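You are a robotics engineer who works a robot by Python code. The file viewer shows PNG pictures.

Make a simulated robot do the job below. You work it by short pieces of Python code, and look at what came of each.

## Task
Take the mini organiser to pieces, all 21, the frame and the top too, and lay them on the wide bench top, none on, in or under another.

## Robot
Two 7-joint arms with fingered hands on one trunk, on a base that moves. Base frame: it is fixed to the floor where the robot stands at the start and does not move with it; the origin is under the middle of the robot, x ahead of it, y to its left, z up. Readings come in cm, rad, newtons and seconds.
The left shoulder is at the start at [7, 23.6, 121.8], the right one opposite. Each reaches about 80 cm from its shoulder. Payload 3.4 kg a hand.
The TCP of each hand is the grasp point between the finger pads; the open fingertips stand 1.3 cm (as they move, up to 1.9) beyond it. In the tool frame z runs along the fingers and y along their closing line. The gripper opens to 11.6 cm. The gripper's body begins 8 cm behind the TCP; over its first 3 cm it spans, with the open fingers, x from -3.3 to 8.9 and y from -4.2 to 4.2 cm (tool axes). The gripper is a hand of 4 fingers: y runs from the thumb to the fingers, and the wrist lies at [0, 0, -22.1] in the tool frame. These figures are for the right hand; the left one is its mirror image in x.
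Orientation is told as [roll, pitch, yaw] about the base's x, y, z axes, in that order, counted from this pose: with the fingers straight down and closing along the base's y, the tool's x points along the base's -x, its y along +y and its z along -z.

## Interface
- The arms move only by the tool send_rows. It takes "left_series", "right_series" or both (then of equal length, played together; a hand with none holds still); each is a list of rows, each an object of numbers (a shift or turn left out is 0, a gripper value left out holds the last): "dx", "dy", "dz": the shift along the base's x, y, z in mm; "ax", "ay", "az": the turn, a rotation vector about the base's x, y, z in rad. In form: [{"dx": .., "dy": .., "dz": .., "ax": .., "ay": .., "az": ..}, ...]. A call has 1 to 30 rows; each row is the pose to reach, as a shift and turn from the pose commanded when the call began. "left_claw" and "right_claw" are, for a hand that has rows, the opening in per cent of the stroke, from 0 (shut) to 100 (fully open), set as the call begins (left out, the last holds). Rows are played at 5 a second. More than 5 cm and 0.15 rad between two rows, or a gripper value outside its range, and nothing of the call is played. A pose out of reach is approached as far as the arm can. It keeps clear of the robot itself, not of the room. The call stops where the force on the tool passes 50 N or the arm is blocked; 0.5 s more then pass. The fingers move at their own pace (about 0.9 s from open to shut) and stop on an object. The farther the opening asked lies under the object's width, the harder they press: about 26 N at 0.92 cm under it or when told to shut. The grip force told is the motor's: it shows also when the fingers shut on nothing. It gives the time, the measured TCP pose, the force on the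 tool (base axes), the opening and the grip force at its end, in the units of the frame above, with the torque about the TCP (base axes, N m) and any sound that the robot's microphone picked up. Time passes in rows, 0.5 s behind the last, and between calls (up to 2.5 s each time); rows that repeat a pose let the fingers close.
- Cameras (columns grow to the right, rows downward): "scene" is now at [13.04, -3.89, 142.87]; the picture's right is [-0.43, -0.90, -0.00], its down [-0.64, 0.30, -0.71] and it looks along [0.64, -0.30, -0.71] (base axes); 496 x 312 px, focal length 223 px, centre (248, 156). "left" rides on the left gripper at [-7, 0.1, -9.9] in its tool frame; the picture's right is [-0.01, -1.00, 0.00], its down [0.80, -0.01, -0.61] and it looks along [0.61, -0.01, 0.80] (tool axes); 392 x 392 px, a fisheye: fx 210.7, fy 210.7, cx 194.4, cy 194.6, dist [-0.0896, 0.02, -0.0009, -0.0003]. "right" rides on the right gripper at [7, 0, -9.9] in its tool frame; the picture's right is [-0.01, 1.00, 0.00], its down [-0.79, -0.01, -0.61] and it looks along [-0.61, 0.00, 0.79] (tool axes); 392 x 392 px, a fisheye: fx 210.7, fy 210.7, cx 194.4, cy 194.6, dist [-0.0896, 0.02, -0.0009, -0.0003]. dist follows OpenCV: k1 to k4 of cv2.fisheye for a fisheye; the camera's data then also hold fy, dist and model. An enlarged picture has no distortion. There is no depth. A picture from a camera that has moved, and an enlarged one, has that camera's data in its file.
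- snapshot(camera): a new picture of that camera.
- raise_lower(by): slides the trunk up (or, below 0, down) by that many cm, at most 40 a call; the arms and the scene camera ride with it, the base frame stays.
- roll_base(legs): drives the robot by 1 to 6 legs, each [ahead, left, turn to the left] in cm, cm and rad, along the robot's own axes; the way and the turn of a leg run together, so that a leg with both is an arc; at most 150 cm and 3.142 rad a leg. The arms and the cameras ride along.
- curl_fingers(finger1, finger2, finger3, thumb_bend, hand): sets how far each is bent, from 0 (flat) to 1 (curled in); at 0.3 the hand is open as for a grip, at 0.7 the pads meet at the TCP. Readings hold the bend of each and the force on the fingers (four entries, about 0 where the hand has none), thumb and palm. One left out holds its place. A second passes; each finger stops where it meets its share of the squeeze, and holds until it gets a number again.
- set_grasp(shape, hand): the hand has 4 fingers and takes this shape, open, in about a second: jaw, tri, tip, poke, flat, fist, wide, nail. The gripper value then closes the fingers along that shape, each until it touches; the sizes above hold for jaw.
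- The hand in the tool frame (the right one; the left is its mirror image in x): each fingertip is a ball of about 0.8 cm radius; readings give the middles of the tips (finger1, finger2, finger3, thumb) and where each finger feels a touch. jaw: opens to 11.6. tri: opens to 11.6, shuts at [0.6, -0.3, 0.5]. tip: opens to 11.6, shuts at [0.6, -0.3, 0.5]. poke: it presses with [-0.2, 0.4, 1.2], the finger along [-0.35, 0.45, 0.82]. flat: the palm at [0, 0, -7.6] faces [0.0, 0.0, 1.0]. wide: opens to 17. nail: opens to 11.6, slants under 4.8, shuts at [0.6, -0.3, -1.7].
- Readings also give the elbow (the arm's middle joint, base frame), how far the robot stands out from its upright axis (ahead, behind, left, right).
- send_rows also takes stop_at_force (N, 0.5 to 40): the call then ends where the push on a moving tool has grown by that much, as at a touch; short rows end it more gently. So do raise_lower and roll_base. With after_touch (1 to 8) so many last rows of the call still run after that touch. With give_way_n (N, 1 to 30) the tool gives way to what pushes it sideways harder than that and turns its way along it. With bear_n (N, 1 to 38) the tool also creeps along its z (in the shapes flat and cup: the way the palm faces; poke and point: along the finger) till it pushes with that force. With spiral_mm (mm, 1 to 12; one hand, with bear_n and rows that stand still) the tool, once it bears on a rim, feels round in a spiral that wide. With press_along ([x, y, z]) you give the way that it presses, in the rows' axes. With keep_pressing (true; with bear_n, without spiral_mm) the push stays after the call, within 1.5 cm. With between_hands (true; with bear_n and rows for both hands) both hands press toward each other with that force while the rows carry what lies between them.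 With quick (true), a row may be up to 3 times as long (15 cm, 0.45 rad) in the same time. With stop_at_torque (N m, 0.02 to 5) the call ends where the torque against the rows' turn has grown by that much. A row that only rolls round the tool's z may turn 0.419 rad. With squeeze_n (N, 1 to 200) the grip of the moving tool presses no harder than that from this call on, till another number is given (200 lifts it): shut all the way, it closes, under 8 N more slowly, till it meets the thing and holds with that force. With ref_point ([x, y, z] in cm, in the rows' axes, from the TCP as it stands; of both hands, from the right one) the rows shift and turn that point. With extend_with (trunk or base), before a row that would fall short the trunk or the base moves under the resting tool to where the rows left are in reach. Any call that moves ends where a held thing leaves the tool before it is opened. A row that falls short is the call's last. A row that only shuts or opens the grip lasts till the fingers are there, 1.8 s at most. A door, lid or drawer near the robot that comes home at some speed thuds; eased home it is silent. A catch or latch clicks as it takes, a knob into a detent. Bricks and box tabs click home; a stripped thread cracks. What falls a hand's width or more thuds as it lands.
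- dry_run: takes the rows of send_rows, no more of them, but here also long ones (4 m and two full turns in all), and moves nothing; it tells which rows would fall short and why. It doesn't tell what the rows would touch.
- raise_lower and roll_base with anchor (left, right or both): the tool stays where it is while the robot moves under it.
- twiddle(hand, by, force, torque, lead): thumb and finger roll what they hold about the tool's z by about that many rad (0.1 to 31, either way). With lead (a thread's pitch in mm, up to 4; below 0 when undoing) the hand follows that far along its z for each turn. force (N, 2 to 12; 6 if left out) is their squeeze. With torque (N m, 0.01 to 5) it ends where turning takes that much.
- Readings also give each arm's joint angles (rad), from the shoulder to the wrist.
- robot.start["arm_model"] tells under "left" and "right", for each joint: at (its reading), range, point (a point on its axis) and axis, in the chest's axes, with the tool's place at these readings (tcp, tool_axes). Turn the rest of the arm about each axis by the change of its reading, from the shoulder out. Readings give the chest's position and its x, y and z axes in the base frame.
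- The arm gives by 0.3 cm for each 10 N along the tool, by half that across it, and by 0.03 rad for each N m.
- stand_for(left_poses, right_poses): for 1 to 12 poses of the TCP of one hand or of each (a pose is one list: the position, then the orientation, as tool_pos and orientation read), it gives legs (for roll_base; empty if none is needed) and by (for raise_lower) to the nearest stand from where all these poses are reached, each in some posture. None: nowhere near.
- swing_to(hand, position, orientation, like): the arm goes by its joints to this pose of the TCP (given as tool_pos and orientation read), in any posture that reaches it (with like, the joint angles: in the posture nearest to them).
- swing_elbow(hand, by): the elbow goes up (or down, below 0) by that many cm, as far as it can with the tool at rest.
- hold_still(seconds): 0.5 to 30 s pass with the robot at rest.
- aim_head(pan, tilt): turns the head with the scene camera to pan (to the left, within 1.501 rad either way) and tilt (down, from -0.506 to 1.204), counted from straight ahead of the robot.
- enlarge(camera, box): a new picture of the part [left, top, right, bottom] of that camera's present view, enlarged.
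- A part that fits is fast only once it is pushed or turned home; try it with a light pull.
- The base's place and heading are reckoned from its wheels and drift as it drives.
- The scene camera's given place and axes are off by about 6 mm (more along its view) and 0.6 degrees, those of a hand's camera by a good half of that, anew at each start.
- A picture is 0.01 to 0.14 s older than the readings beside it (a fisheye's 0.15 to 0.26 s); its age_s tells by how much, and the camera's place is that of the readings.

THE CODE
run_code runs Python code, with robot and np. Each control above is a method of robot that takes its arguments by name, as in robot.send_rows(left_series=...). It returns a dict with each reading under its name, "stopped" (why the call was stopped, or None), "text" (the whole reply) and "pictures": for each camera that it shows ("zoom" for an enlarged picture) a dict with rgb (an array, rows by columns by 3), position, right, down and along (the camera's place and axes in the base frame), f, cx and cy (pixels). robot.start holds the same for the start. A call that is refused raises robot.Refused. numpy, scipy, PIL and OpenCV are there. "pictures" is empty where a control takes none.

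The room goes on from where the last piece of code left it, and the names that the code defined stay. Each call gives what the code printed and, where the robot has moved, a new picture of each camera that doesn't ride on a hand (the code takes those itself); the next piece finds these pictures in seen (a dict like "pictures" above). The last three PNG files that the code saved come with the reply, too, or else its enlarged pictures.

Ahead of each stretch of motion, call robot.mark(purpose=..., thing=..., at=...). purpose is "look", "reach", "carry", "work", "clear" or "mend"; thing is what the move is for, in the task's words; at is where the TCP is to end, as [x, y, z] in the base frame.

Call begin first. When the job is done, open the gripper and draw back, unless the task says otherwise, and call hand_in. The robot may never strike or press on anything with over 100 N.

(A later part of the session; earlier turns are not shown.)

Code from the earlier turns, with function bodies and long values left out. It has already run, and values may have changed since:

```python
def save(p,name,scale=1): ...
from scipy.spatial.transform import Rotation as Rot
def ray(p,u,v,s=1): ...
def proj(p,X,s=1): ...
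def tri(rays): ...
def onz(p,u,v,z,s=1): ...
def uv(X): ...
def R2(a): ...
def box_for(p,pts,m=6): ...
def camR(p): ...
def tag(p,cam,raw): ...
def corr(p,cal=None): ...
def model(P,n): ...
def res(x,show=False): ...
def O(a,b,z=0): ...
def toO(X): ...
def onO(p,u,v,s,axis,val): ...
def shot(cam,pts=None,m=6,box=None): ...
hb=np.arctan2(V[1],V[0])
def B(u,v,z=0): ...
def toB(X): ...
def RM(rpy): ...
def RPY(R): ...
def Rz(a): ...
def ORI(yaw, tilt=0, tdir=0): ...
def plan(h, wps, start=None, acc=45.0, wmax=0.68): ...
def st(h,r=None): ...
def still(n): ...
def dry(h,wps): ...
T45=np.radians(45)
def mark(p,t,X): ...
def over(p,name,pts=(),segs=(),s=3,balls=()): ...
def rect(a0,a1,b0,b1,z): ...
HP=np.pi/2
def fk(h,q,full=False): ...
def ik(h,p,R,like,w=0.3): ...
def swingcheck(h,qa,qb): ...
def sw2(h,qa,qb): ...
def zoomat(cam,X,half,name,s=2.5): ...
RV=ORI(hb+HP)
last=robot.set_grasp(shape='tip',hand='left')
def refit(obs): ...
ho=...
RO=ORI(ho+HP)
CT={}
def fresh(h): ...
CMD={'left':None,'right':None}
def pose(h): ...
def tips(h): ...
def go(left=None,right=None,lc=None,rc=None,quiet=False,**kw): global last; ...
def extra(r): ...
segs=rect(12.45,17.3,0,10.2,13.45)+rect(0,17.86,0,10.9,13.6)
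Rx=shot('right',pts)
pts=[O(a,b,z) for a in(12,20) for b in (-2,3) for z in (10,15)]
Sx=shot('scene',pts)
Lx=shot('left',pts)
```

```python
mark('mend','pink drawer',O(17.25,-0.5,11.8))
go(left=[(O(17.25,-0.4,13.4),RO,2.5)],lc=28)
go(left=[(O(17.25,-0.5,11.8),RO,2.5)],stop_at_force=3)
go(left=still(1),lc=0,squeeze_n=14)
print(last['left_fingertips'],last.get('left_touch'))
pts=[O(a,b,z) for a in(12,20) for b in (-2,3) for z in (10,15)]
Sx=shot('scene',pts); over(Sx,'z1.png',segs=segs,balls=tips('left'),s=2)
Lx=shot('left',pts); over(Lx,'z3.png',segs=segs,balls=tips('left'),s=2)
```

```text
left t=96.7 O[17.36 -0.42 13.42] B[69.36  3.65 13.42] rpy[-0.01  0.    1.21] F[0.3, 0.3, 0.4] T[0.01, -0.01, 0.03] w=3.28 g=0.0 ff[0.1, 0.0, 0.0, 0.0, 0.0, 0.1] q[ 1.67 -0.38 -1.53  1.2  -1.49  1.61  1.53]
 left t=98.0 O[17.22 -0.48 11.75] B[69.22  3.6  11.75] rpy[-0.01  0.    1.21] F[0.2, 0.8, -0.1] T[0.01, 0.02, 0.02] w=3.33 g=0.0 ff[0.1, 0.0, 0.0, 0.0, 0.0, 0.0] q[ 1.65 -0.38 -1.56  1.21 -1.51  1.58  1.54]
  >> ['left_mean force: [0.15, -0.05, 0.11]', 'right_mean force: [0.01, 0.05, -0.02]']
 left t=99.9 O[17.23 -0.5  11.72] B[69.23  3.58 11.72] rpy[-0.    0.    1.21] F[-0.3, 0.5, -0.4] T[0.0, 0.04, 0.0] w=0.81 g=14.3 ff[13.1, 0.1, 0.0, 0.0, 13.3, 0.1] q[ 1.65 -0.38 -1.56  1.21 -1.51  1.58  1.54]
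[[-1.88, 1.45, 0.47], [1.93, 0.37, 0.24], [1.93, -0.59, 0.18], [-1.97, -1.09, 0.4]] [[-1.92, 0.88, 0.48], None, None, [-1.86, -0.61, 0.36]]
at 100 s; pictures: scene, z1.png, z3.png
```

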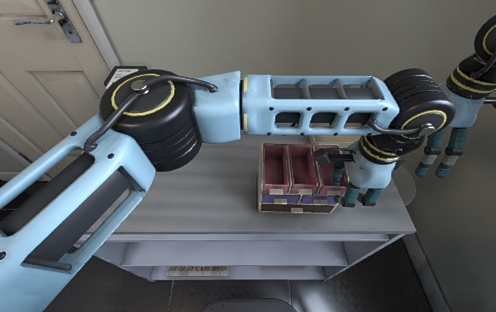

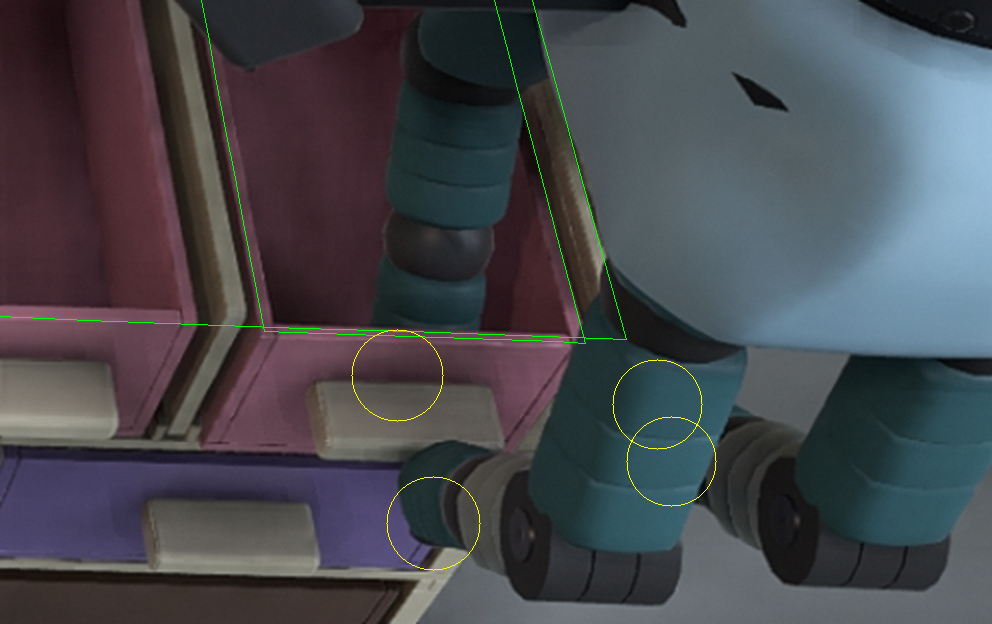

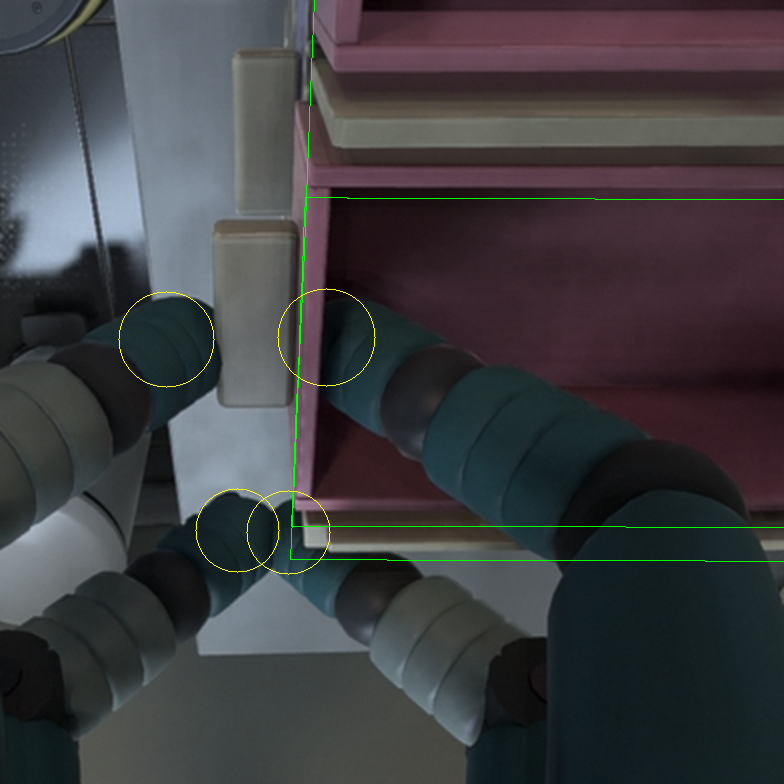

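```python
mark('carry','pink drawer',B(7.5,28,2.1))
go(left=[(O(17.25,-0.6,14.0),RO,2.5)],stop_at_force=5)
print(last['left_fingertips'],last.get('left_touch'))
pts=[O(a,b,z) for a in(8,21) for b in (-3,11) for z in (9,17)]
save(shot('scene',pts),'z1.png',2); save(shot('right',pts),'z2.png',2); save(shot('left'),'z3.png',2)
```

```text
left t=101.4 O[17.17 -0.46 13.83] B[69.17  3.62 13.83] rpy[-0.    0.    1.21] F[0.3, -0.3, -0.5] T[0.01, 0.02, -0.03] w=0.8 g=13.8 ff[13.4, 0.0, 0.0, 0.1, 13.4, 0.0] q[ 1.68 -0.38 -1.52  1.2  -1.48  1.61  1.54]
[[-1.88, 1.45, 0.47], [1.93, 0.37, 0.24], [1.93, -0.59, 0.18], [-1.97, -1.09, 0.4]] [[-1.85, 0.86, 0.43], None, None, [-1.9, -0.6, 0.41]]
at 101 s; pictures: scene, z1.png, z2.png, z3.png
```

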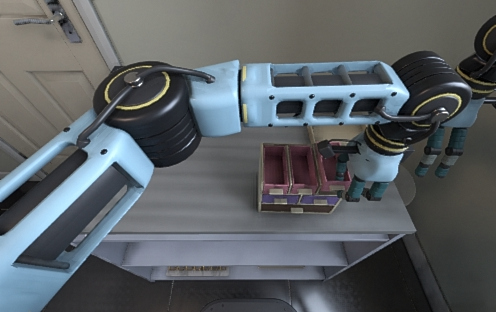

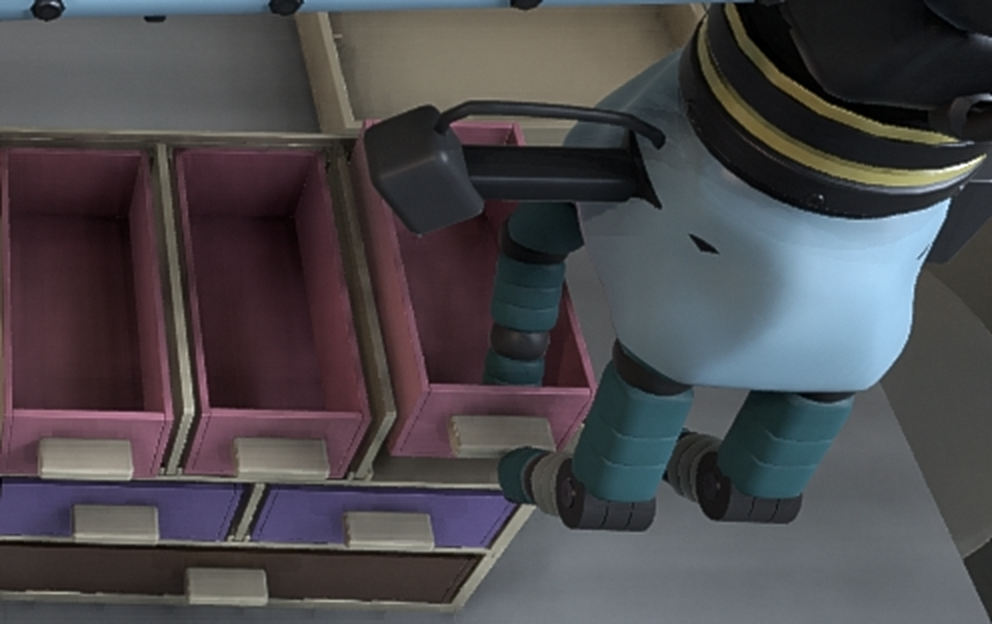

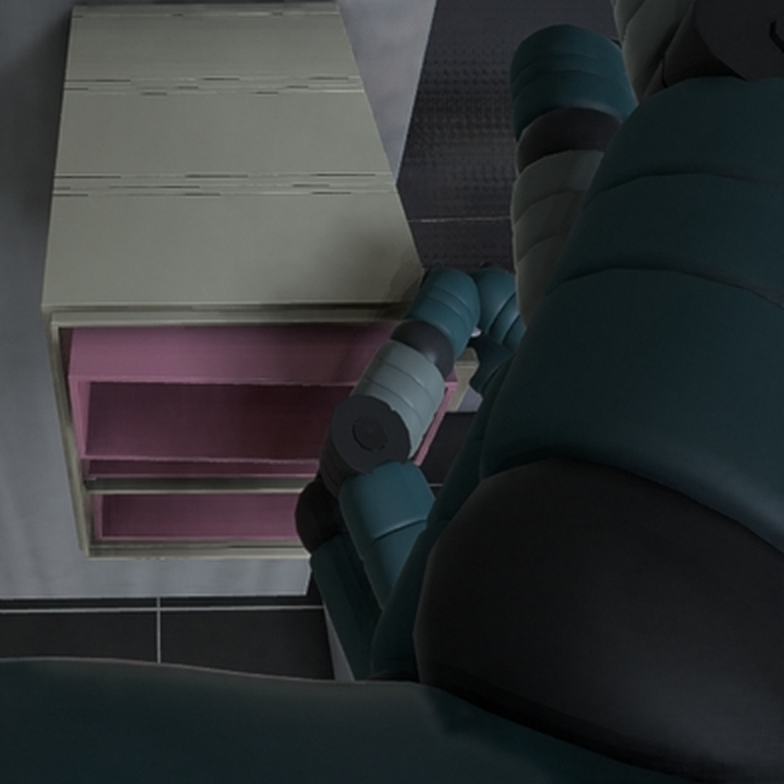

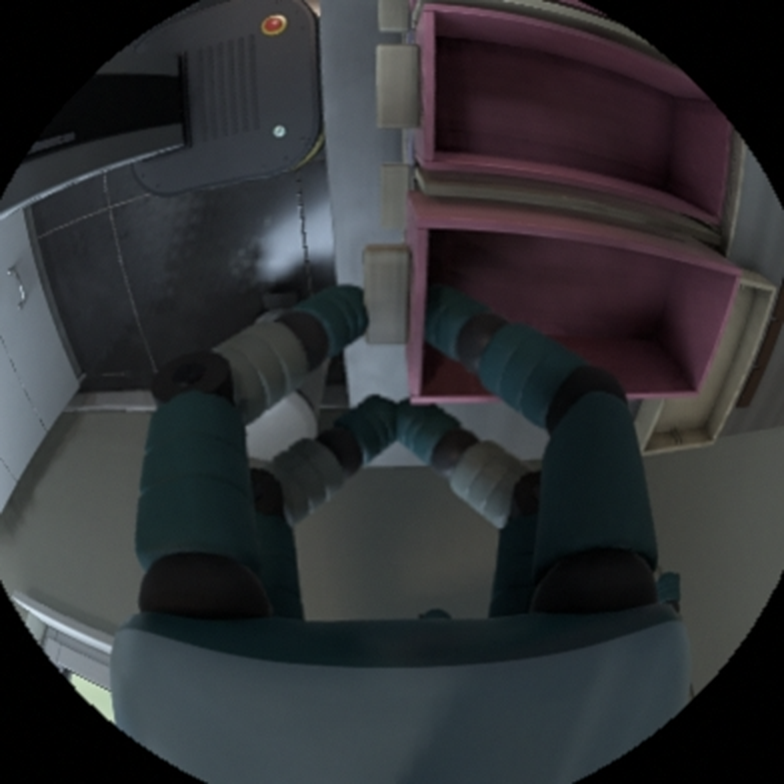

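```python
def run(h,w,**kw):
    rows=plan(h,w); t=robot.dry_run(**{h+'_series':rows})['text']
    if not t.startswith('every'): raise Exception(t)
    return go(**{h:rows},**kw)
run('left',[(O(17.25,-0.6,19),RO,8,1.5),(O(-6,2,18),RO,20,6),(B(8.6,28,9),RV,20,4),(B(8.6,28,3.2),RV,8)])
save(shot('left'),'z1.png',2)
go(left=[(B(8.6,28,1.2),RV,1.5)],stop_at_force=2.5)
print(last['left_fingertips'],last.get('left_touch'))
save(shot('left'),'z2.png',2)
pts=[O(a,b,z) for a in(0,18) for b in (-1,11) for z in (0,15)]
S5=shot('scene',pts); over(S5,'z3.png',segs=rect(0,17.86,0,10.9,13.6)+rect(0,17.86,0,10.9,0)[:1],s=3)
```

```text
left t=107.8 O[-44.35  21.39   3.18] B[ 8.57 27.92  3.18] rpy[-0.   -0.    1.25] F[0.0, -1.0, 0.4] T[-0.02, 0.03, -0.02] w=0.8 g=14.2 ff[12.9, 0.0, 0.0, 0.0, 13.0, 0.1] q[ 1.4   0.8  -1.47  0.91 -1.66  1.48  0.1 ]
  >> ['stopped in row 7 (left hand): the force on the tool changed by as much as was asked; the commanded pose now li']
 left t=109.7 O[-44.37  21.59   1.9 ] B[ 8.56 28.12  1.9 ] rpy[-0.   -0.    1.25] F[-0.9, 0.7, 0.4] T[0.02, -0.01, -0.01] w=0.82 g=13.6 ff[13.9, 0.0, 0.1, 0.0, 13.9, 0.0] q[ 1.38  0.78 -1.47  0.88 -1.66  1.45  0.09]
[[-1.9, 1.34, 0.48], [1.93, 0.37, 0.24], [1.93, -0.59, 0.18], [-1.97, -1.09, 0.4]] [[-1.92, 0.79, 0.47], None, None, [-1.9, -0.58, 0.37]]
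at 110 s; pictures: scene, z1.png, z2.png, z3.png
```

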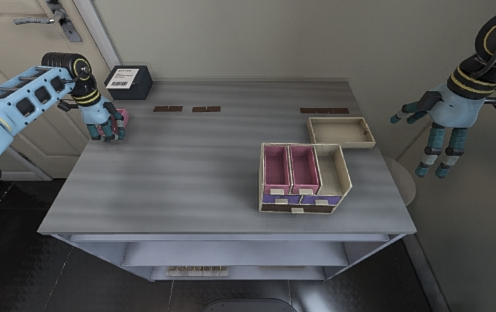

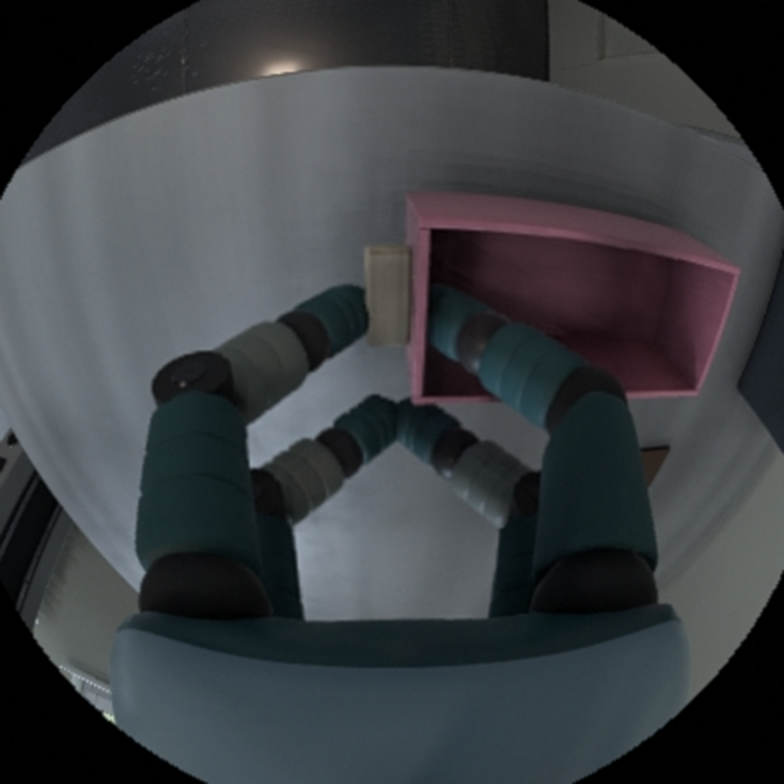

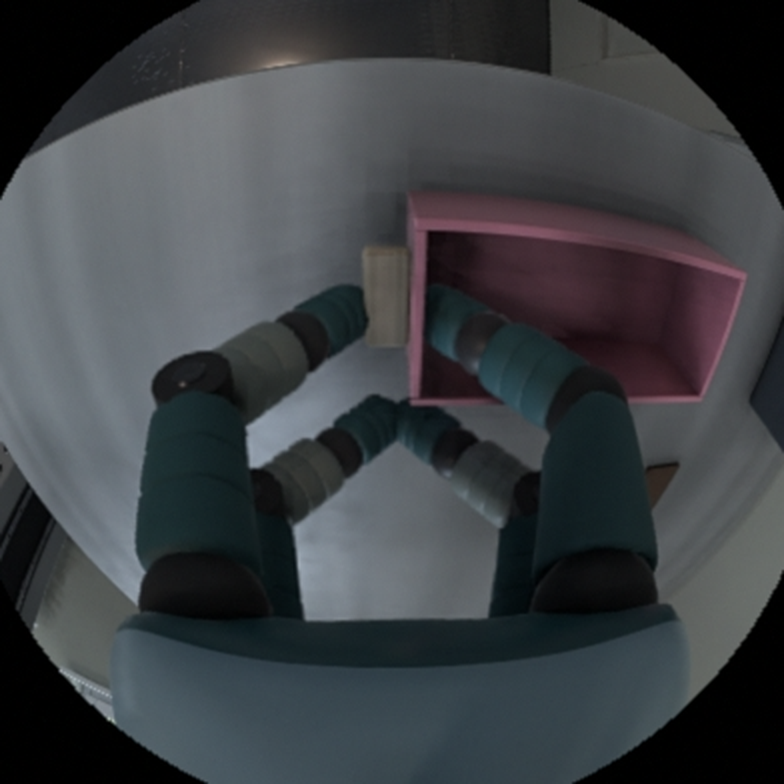

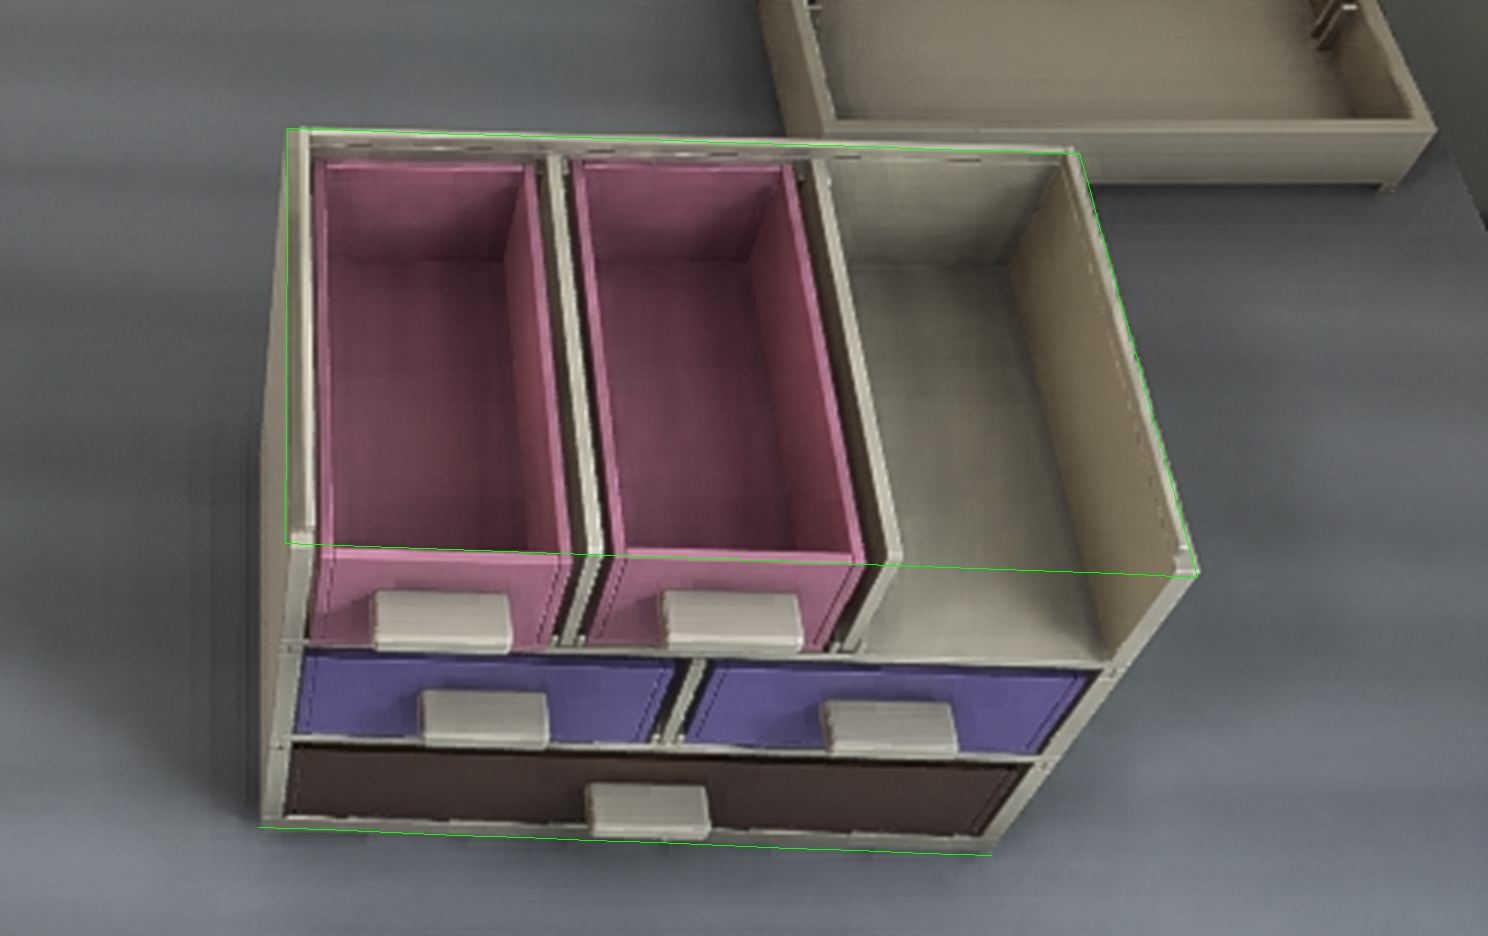

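```python
def release_up(h,thing,claw,dz=5):
    p,R=pose(h); mark('clear',thing,p+[0,0,dz])
    go(**{h:[dict(dx=0.)]+plan(h,[(p+[0,0,dz],None,12)]),h[0]+'c':claw},quiet=True)
release_up('left','pink drawer',28)
mark('reach','middle pink drawer',O(11.35,-0.5,11.75))
run('left',[(O(-12,8,18),RO,23,8),(O(11.35,-0.5,18.5),RO,23,2.5),(O(11.35,-0.5,15.4),RO,8)])
segs=rect(6.44,11.4,0,10.2,13.15)+[(O(11.8,0,13.6),O(11.8,10,13.6))]
pts=[O(a,b,z) for a in(6,15) for b in (-3,3) for z in (12,16)]
over(shot('left',pts),'z1.png',segs=segs,balls=tips('left'),s=2)
over(shot('scene',pts),'z2.png',segs=segs,balls=tips('left'),s=2)
```

```text
left t=117.1 O[11.55 -0.4  15.37] B[63.55  3.9  15.37] rpy[ 0.   -0.    1.21] F[0.0, -0.5, -0.8] T[0.03, 0.05, 0.04] w=3.31 g=0.0 ff[0.0, 0.1, 0.1, 0.0, 0.0, 0.0] q[ 1.66 -0.16 -1.46  1.48 -1.49  1.67  1.6 ]
at 117 s; pictures: scene, z1.png, z2.png
```

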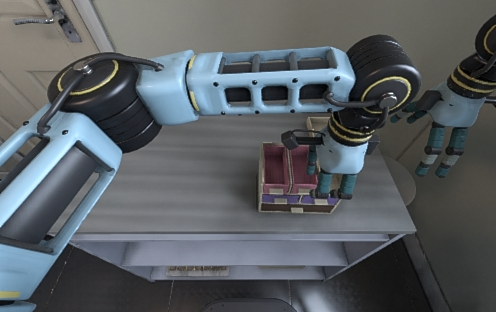

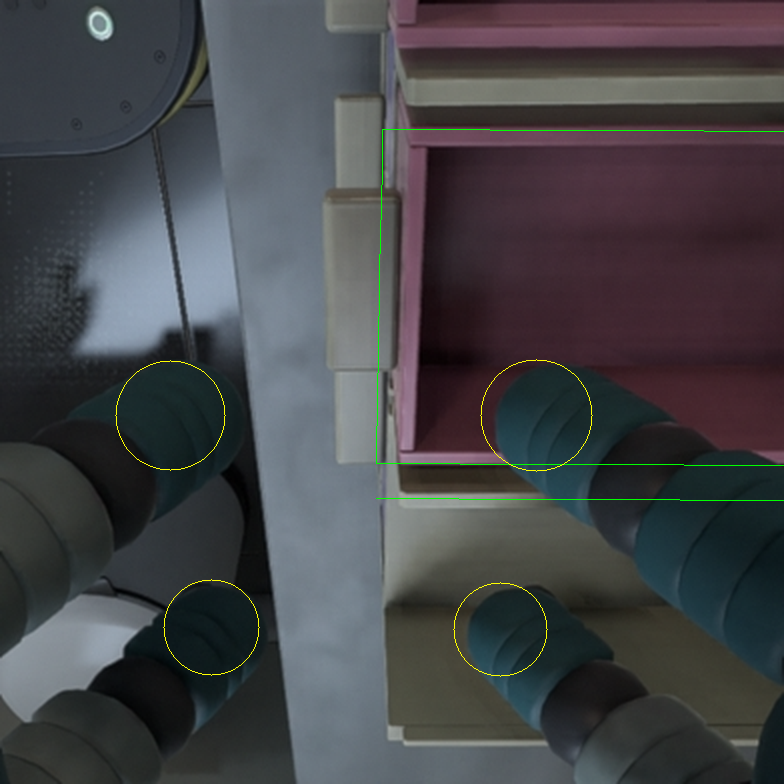

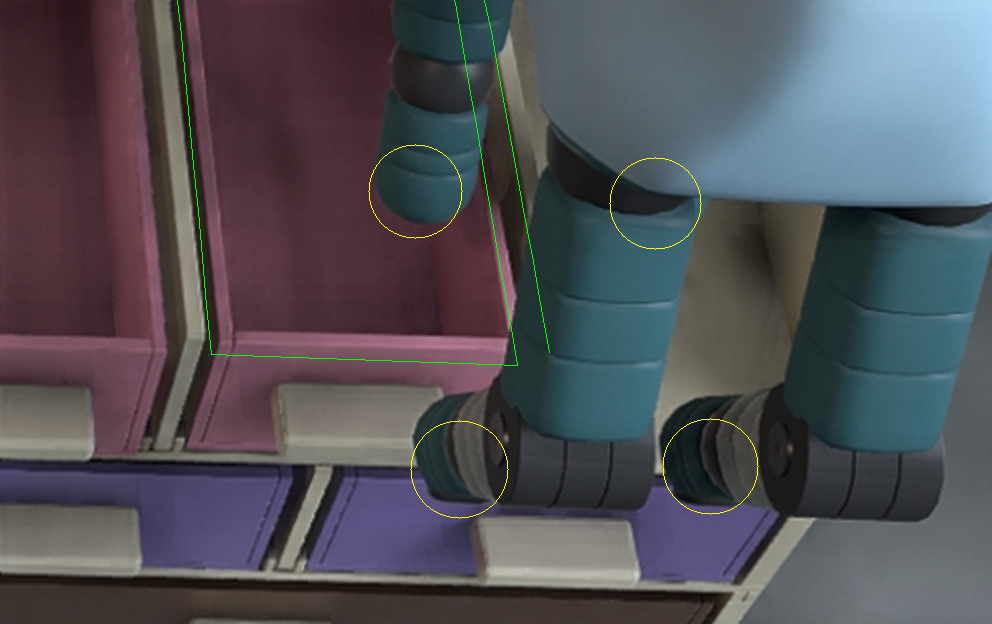

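```python
def pinch(h,X,R,sq,v=3):
    go(**{h:[(X,R,v)]},stop_at_force=3)
    if last['stopped']: raise Exception('touched on the way down')
    go(**{h:still(1),h[0]+'c':0},squeeze_n=sq); print(last[h+'_fingertips'],last.get(h+'_touch'))
pinch('left',O(11.45,-0.4,11.75),RO,14)
t=last['left_touch']; f=last['left_fingertips']
assert abs(t[0][2]-f[0][2])<0.25 and abs(f[0][1]-f[3][1])>2.2
mark('carry','middle pink drawer',B(16.6,28,1.9))
go(left=[(O(11.45,-0.55,14.0),RO,2.5)],stop_at_force=5)
assert not last['stopped'] and last['left_finger forces'][0]>8
run('left',[(O(11.45,-0.55,19),RO,8,1.5),(O(-6,2,18),RO,20,6),(B(16.6,28,10),RV,20,4),(B(16.6,28,3.0),RV,8)])
save(shot('left'),'z1.png',2)
```

```text
left t=119.1 O[11.53 -0.37 11.76] B[63.54  3.94 11.76] rpy[ 0.   -0.    1.21] F[-0.1, 0.3, -0.8] T[0.02, -0.02, 0.03] w=3.31 g=0.1 ff[0.1, 0.1, 0.0, 0.0, 0.0, 0.1] q[ 1.61 -0.15 -1.52  1.49 -1.54  1.61  1.6 ]
  >> ['left_mean force: [-0.11, 0.08, -0.09]', 'right_mean force: [-0.11, 0.06, 0.01]']
 left t=121.0 O[11.47 -0.4  11.73] B[63.47  3.91 11.73] rpy[ 0.   -0.    1.21] F[0.0, 0.1, 0.7] T[0.01, -0.01, -0.04] w=0.97 g=14.0 ff[11.6, 0.0, 0.0, 0.0, 11.6, 0.0] q[ 1.61 -0.15 -1.53  1.49 -1.54  1.61  1.6 ]
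[[-1.89, 1.4, 0.39], [1.95, 0.66, 0.29], [1.91, -0.32, 0.21], [-1.9, -1.09, 0.38]] [[-1.91, 0.88, 0.41], None, None, [-1.87, -0.61, 0.27]]
 left t=122.6 O[11.63 -0.55 14.2 ] B[63.63  3.75 14.2 ] rpy[ 0.   -0.    1.21] F[-0.6, 1.0, -0.3] T[-0.01, 0.01, -0.03] w=0.97 g=14.4 ff[12.2, 0.0, 0.0, 0.0, 12.3, 0.0] q[ 1.64 -0.16 -1.49  1.49 -1.51  1.65  1.6 ]
 left t=128.6 O[-36.17  21.73   3.04] B[16.76 27.93  3.04] rpy[-0.01 -0.    1.25] F[0.6, -0.2, -0.6] T[0.01, 0.01, -0.01] w=0.92 g=13.8 ff[12.4, 0.0, 0.1, 0.1, 12.4, 0.0] q[ 1.42  0.75 -1.52  1.09 -1.65  1.47  0.34]
at 129 s; pictures: scene, z1.png
```

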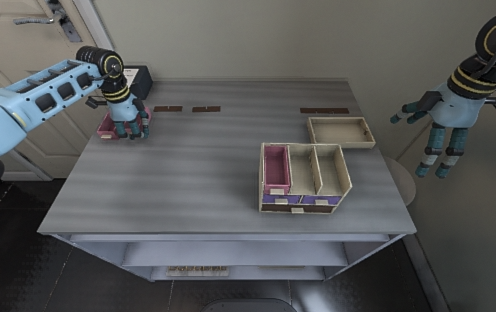

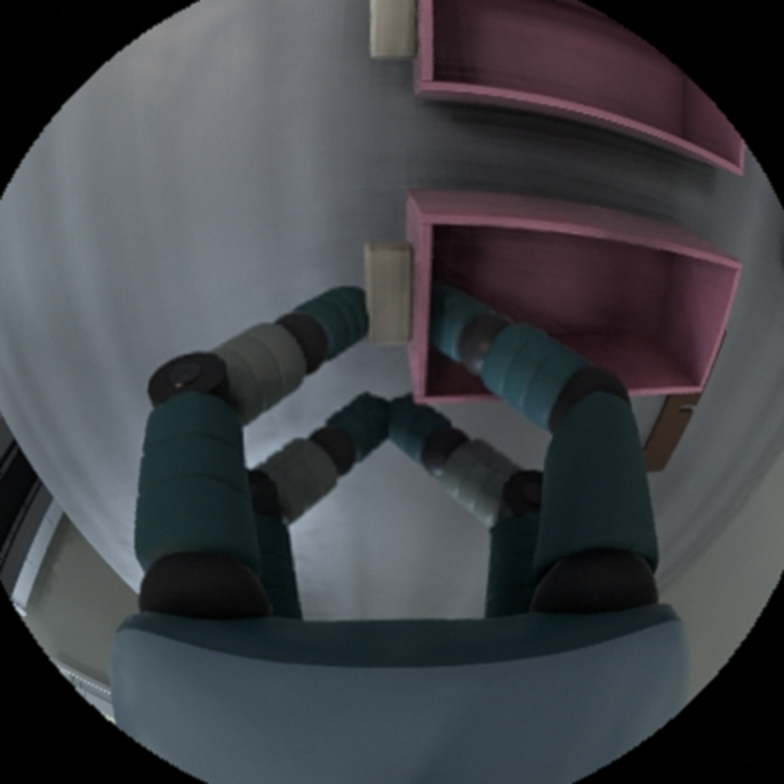

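```python
go(left=[(B(16.6,28,1.2),RV,1.5)],stop_at_force=2.5)
release_up('left','middle pink drawer',28)
mark('reach','left pink drawer',O(5.55,-0.4,11.75))
run('left',[(O(-12,8,18),RO,23,8),(O(5.55,-0.4,18.5),RO,23,2.5),(O(5.55,-0.4,15.2),RO,8)])
segs=rect(0.65,5.57,0,10.2,13.15)+[(O(5.98,0,13.6),O(5.98,10,13.6))]
pts=[O(a,b,z) for a in(0,9) for b in (-3,3) for z in (12,16)]
over(shot('left',pts),'z1.png',segs=segs,balls=tips('left'),s=2)
```

```text
>> ['stopped in row 6 (left hand): the force on the tool changed by as much as was asked; the commanded pose now li']
 left t=130.5 O[-36.25  21.8    1.7 ] B[16.68 28.    1.7 ] rpy[-0.01 -0.01  1.25] F[0.2, -0.3, -0.3] T[-0.04, 0.01, 0.01] w=0.92 g=14.5 ff[12.7, 0.0, 0.1, 0.1, 12.7, 0.0] q[ 1.4   0.74 -1.53  1.07 -1.66  1.44  0.33]
 left t=137.3 O[ 5.57 -0.36 15.11] B[57.58  4.18 15.11] rpy[ 0.01 -0.01  1.21] F[-0.2, -0.3, -0.1] T[0.0, 0.01, -0.01] w=3.44 g=0.0 ff[0.0, 0.0, 0.0, 0.0, 0.1, 0.0] q[ 1.67  0.06 -1.47  1.71 -1.46  1.67  1.62]
at 137 s; pictures: scene, z1.png
```

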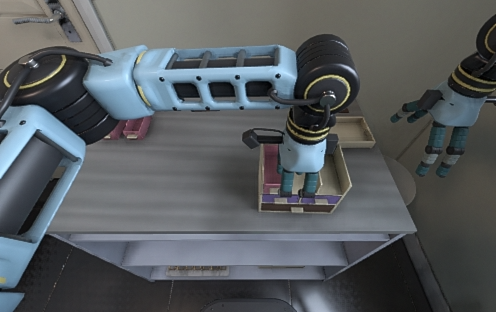

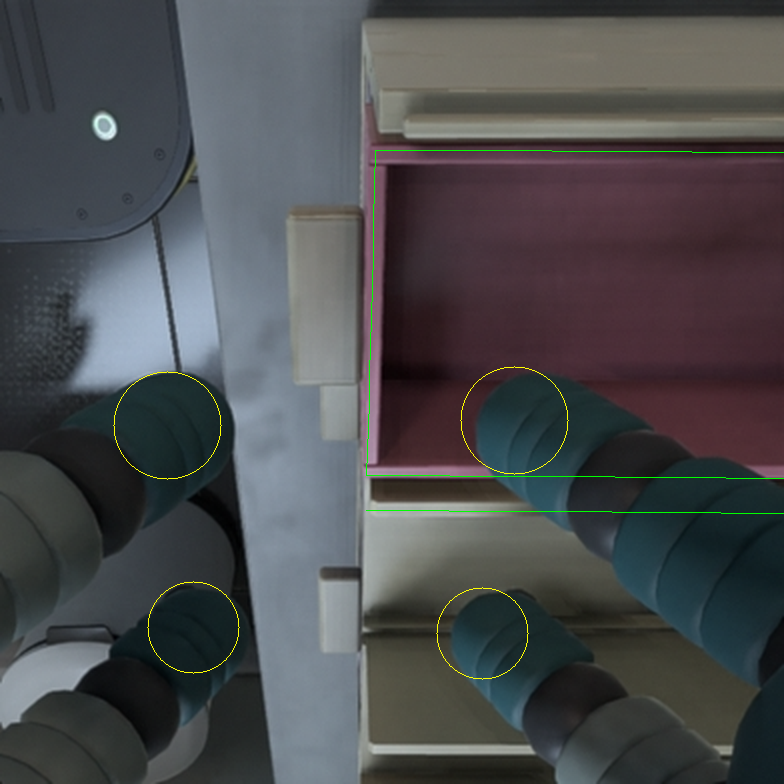

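```python
pinch('left',O(5.55,-0.75,11.75),RO,14)
t=last['left_touch']; f=last['left_fingertips']
assert abs(t[0][2]-f[0][2])<0.25 and abs(f[0][1]-f[3][1])>2.2
mark('carry','left pink drawer',B(24.6,28,1.9))
go(left=[(O(5.55,-0.8,14.0),RO,2.5)],stop_at_force=5)
assert not last['stopped'] and last['left_finger forces'][0]>8
run('left',[(O(5.55,-0.8,19),RO,8,1.5),(O(-8,3,18),RO,20,6),(B(24.6,28,10),RV,20,4),(B(24.6,28,2.9),RV,8)])
go(left=[(B(24.6,28,1.2),RV,1.5)],stop_at_force=2.2)
save(shot('left'),'z1.png',2)
pts=[O(a,b,z) for a in(0,18) for b in (-1,11) for z in (0,15)]
S6=shot('scene',pts); over(S6,'z2.png',segs=rect(0,17.86,0,10.9,13.6)+rect(0,17.86,0,10.9,0)[:1],s=3)
pts=[O(a,b,z) for a in(0,18) for b in (-1,11) for z in (8,15)]
R6=shot('right',pts); over(R6,'z3.png',segs=rect(0,17.86,0,10.9,13.6),s=2.5)
```

```text
left t=139.2 O[ 5.59 -0.73 11.76] B[57.58  3.82 11.76] rpy[ 0.01 -0.01  1.21] F[1.0, -0.2, -0.3] T[0.0, 0.02, 0.03] w=3.44 g=0.1 ff[0.1, 0.1, 0.0, 0.0, 0.0, 0.1] q[ 1.62  0.06 -1.53  1.74 -1.52  1.61  1.63]
  >> ['left_mean force: [0.14, -0.07, 0.13]', 'right_mean force: [-0.01, -0.21, 0.0]']
 left t=141.1 O[ 5.62 -0.86 11.71] B[57.62  3.68 11.71] rpy[ 0.01 -0.01  1.21] F[-0.7, 0.2, -0.4] T[-0.03, 0.01, 0.02] w=0.8 g=14.1 ff[10.3, 0.0, 0.0, 0.1, 10.3, 0.1] q[ 1.62  0.06 -1.53  1.74 -1.52  1.61  1.63]
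[[-1.91, 1.42, 0.4], [1.98, 0.41, 0.28], [1.87, -0.76, 0.32], [-1.84, -1.1, 0.43]] [[-1.86, 0.93, 0.38], None, None, [-1.95, -0.58, 0.44]]
 left t=142.8 O[ 5.55 -0.93 14.03] B[57.54  3.62 14.03] rpy[ 0.01 -0.01  1.21] F[0.3, 0.0, -0.3] T[-0.02, 0.02, 0.01] w=0.86 g=14.4 ff[13.1, 0.0, 0.0, 0.0, 13.1, 0.1] q[ 1.65  0.06 -1.49  1.73 -1.48  1.64  1.63]
 left t=147.4 O[-28.42  22.04   2.89] B[24.52 27.93  2.89] rpy[-0.   -0.01  1.25] F[-0.7, -0.1, -0.9] T[-0.01, 0.05, 0.02] w=0.85 g=14.1 ff[12.9, 0.0, 0.0, 0.0, 13.0, 0.2] q[ 1.42  0.62 -1.51  1.14 -1.68  1.49  0.51]
  >> ['stopped in row 6 (left hand): the force on the tool changed by as much as was asked; the commanded pose now li']
 left t=149.2 O[-28.37  22.12   1.82] B[24.57 28.01  1.82] rpy[-0.   -0.01  1.25] F[0.4, -0.2, 1.1] T[0.0, 0.02, 0.01] w=0.74 g=14.5 ff[13.2, 0.1, 0.0, 0.0, 13.0, 0.0] q[ 1.4   0.62 -1.52  1.13 -1.68  1.47  0.5 ]
at 149 s; pictures: scene, z1.png, z2.png, z3.png
```

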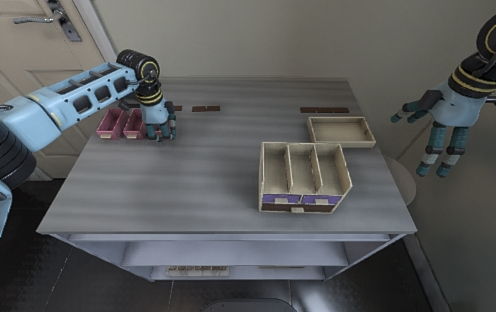

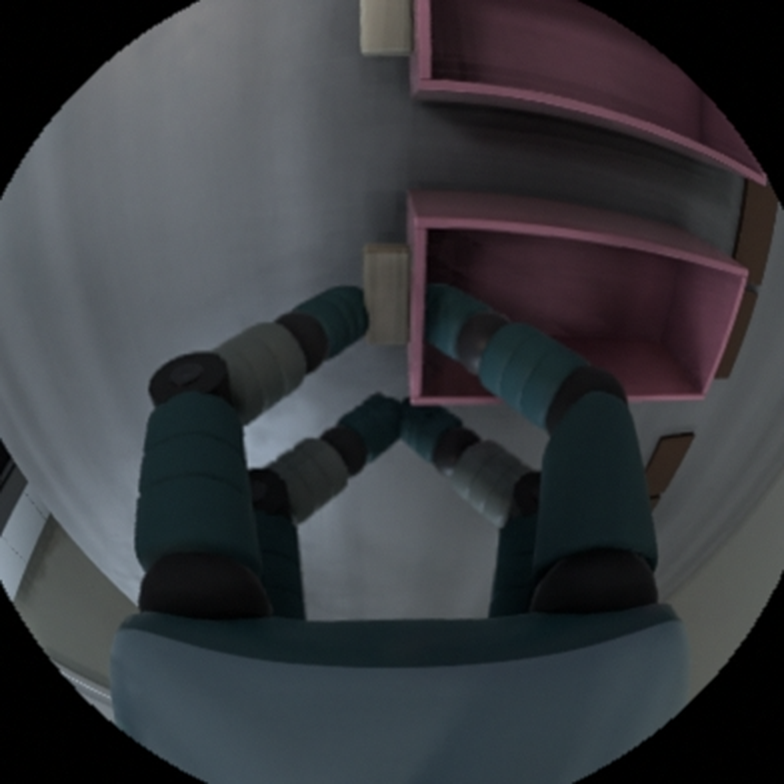

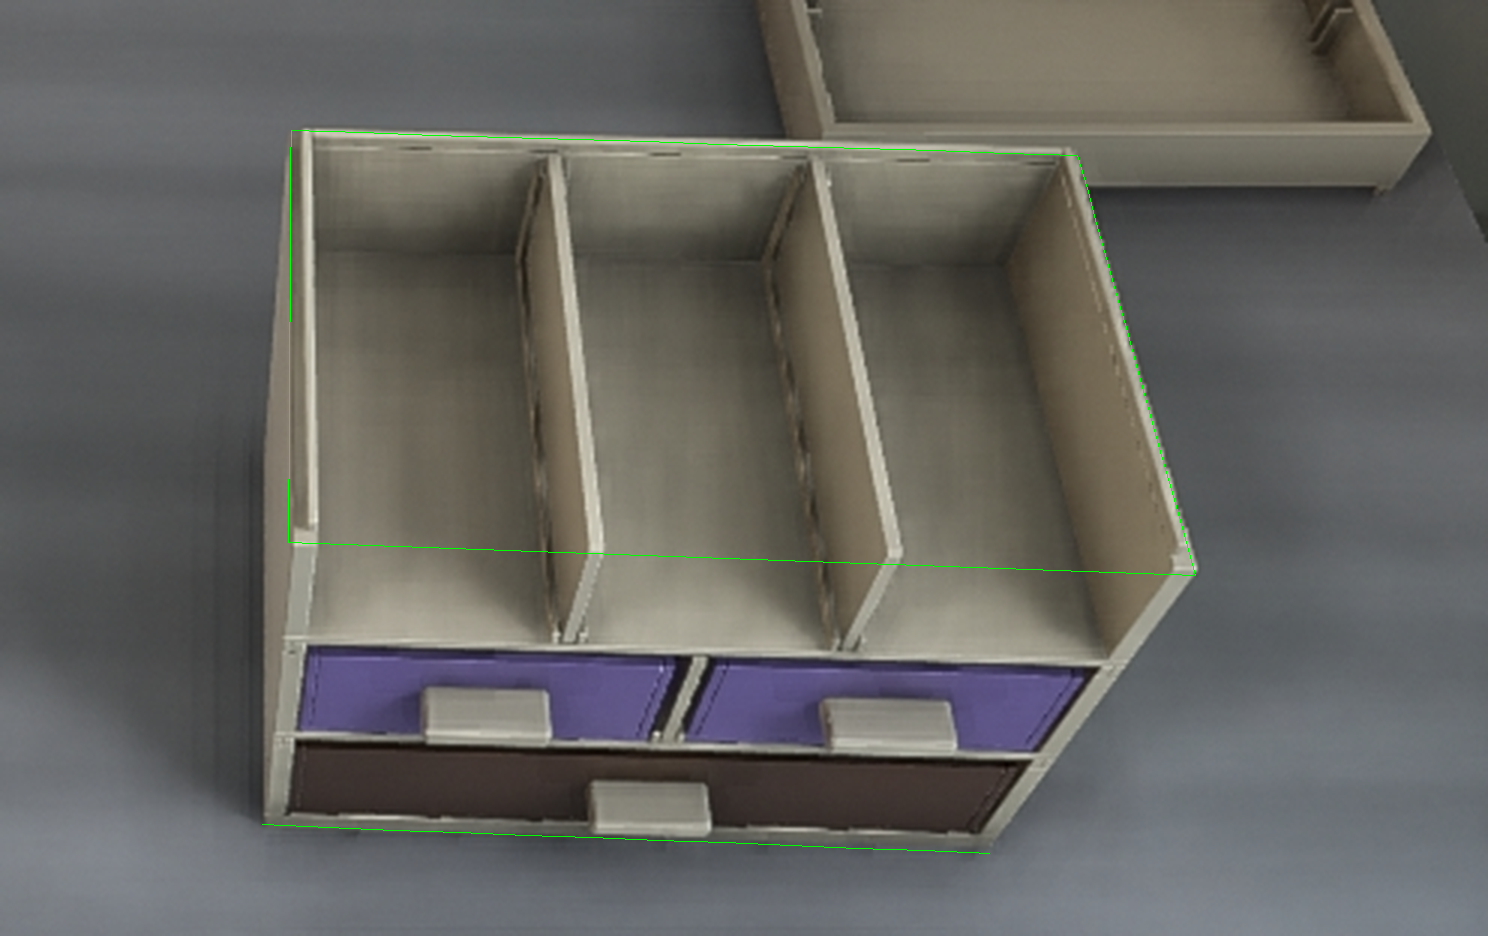

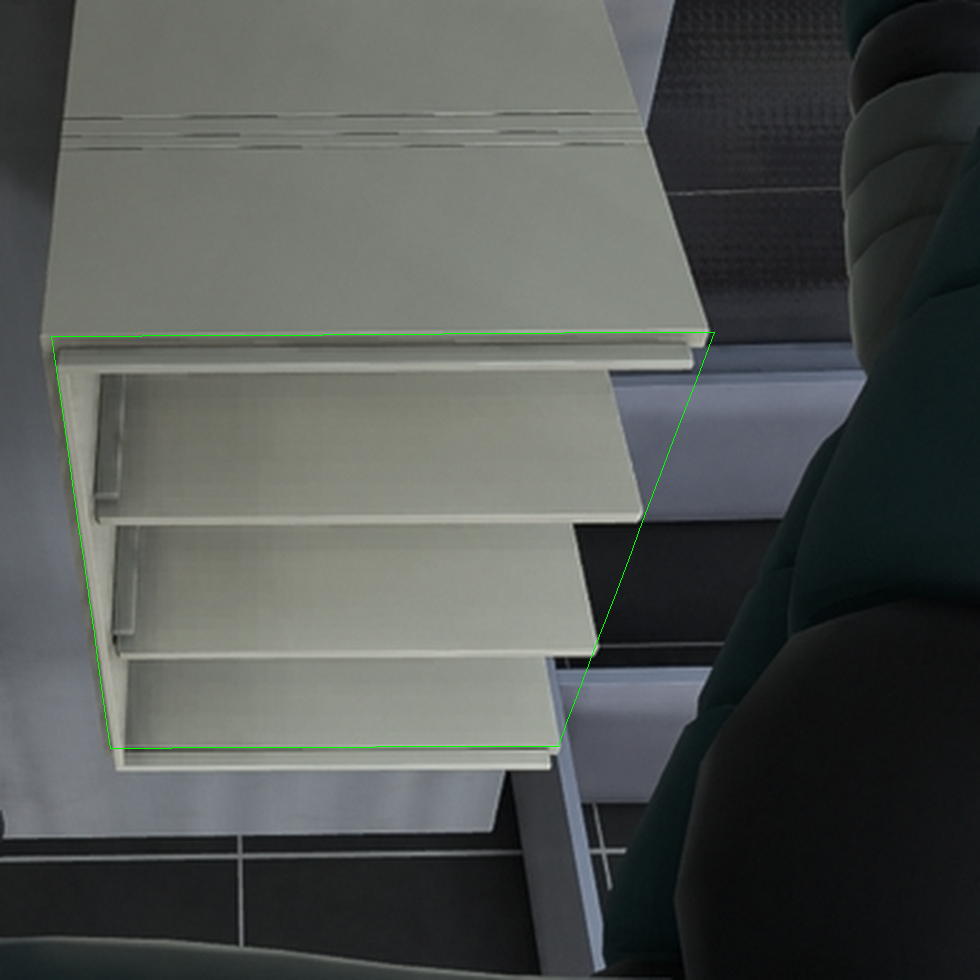

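```python
release_up('left','left pink drawer',28,dz=6)
mark('reach','upright of the top tier',O(11.85,5.2,12.65))
last=robot.set_grasp(shape='jaw',hand='left'); extra(last)
RC=ORI(ho)
run('left',[(O(-10,12,18),ORI(ho+0.8),23,8),(O(11.85,5.2,18.5),RC,23,2.5),(O(11.85,5.2,15.6),RC,8)],lc=16)
segs=[(O(11.8,0,13.4),O(11.8,10.4,13.4)),(O(5.98,0,13.4),O(5.98,10.4,13.4))]
pts=[O(a,b,z) for a in(7,17) for b in (0,11) for z in (12,16)]
over(shot('left',pts),'z1.png',segs=segs,balls=tips('left'),s=2)
RL=ORI(hb,T45,hb+HP)
for u in (7,13.5,26): dry('left',[(O(11.85,5.2,19),RC),(B(u,7.5,8),RL),(B(u,7.5,2.1),RL)])
```

```text
left t=156.7 O[11.99  5.02 15.63] B[64.22  9.31 15.63] rpy[ 0.    0.01 -0.35] F[-0.4, -0.6, -0.4] T[-0.04, 0.01, 0.0] w=1.82 g=0.1 ff[0.1, 0.0, 0.0, 0.0, 0.0, 0.0] q[ 1.65 -0.21 -1.44  1.22 -1.54  1.7  -0.17]
left every row is in reach
left fingertips at the last pose, as now bent (base frame): [[73.0, -2.3, 82.7], [69.4, -1.1, 82.7], [68.7, -3.4, 80.3], [72.2, -4.5, 80.3]]
left every row is in reach
left fingertips at the last pose, as now bent (base frame): [[71.0, -8.5, 82.7], [67.4, -7.3, 82.7], [66.6, -9.6, 80.3], [70.2, -10.7, 80.3]]
left every row is in reach
left fingertips at the last pose, as now bent (base frame): [[67.1, -20.3, 82.7], [63.5, -19.2, 82.7], [62.8, -21.5, 80.3], [66.3, -22.6, 80.3]]
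at 157 s; pictures: scene, z1.png
```

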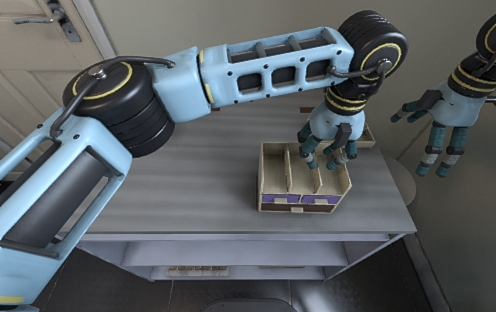

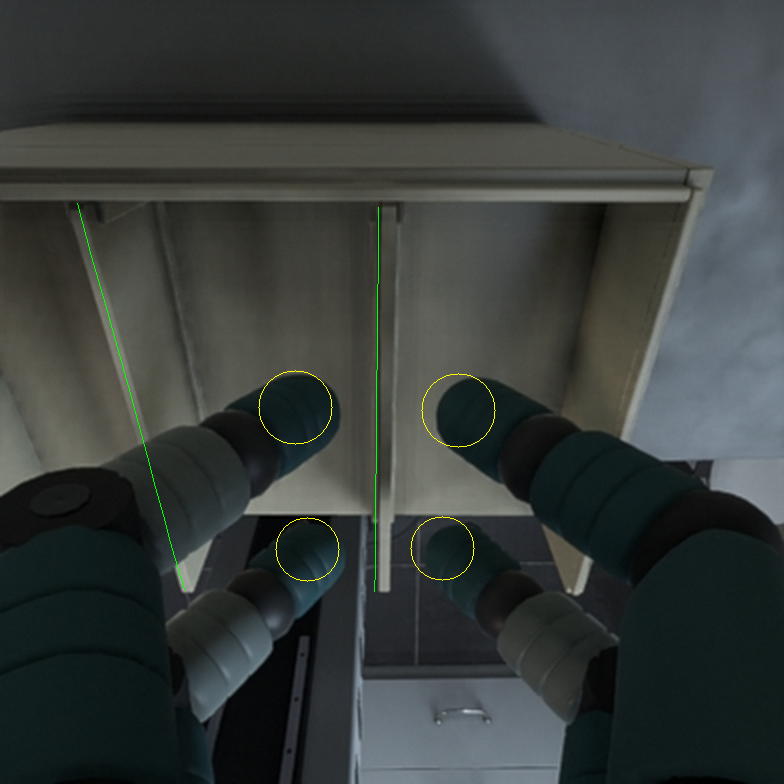

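```python
pinch('left',O(11.85,5.2,12.6),RC,12)
mark('carry','upright of the top tier',B(7,7.8,2.1))
go(left=[(O(11.85,5.2,16.6),RC,2.5)],stop_at_force=4.5)
assert not last['stopped'] and min(last['left_finger forces'][:3])>6
pts=[O(a,b,z) for a in(0,18) for b in (-1,11) for z in (5,19)]
save(shot('scene',pts),'z1.png',2); save(shot('right',pts),'z2.png',2)
```

```text
left t=158.4 O[11.83  5.18 12.76] B[64.06  9.47 12.76] rpy[ 0.    0.01 -0.35] F[0.6, 0.2, 0.0] T[-0.02, 0.01, -0.02] w=1.82 g=0.1 ff[0.0, 0.0, 0.0, 0.1, 0.1, 0.1] q[ 1.6  -0.21 -1.49  1.24 -1.57  1.66 -0.16]
  >> ['left_mean force: [-0.08, -0.05, 0.08]', 'right_mean force: [0.14, 0.02, -0.03]']
 left t=159.9 O[11.84  5.17 12.75] B[64.07  9.46 12.75] rpy[ 0.    0.01 -0.35] F[0.9, 0.2, -0.5] T[0.02, -0.01, 0.07] w=0.0 g=11.8 ff[11.9, 10.3, 11.9, 0.1, 10.7, 0.1] q[ 1.6  -0.21 -1.49  1.24 -1.57  1.66 -0.16]
[[-1.94, 0.72, 0.54], [1.91, 0.68, 0.42], [1.89, -0.65, 0.48], [-1.82, -0.62, 0.4]] [[-1.9, 0.24, 0.56], [1.88, 0.15, 0.35], [1.88, -0.08, 0.52], [-1.77, -0.08, 0.35]]
 left t=162.3 O[11.91  5.2  16.71] B[64.14  9.49 16.71] rpy[ 0.    0.01 -0.35] F[0.3, 0.4, -0.2] T[0.02, -0.02, -0.01] w=0.0 g=12.1 ff[11.5, 11.1, 11.1, 0.1, 11.4, 0.0] q[ 1.67 -0.22 -1.43  1.2  -1.52  1.72 -0.17]
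at 162 s; pictures: scene, z1.png, z2.png
```

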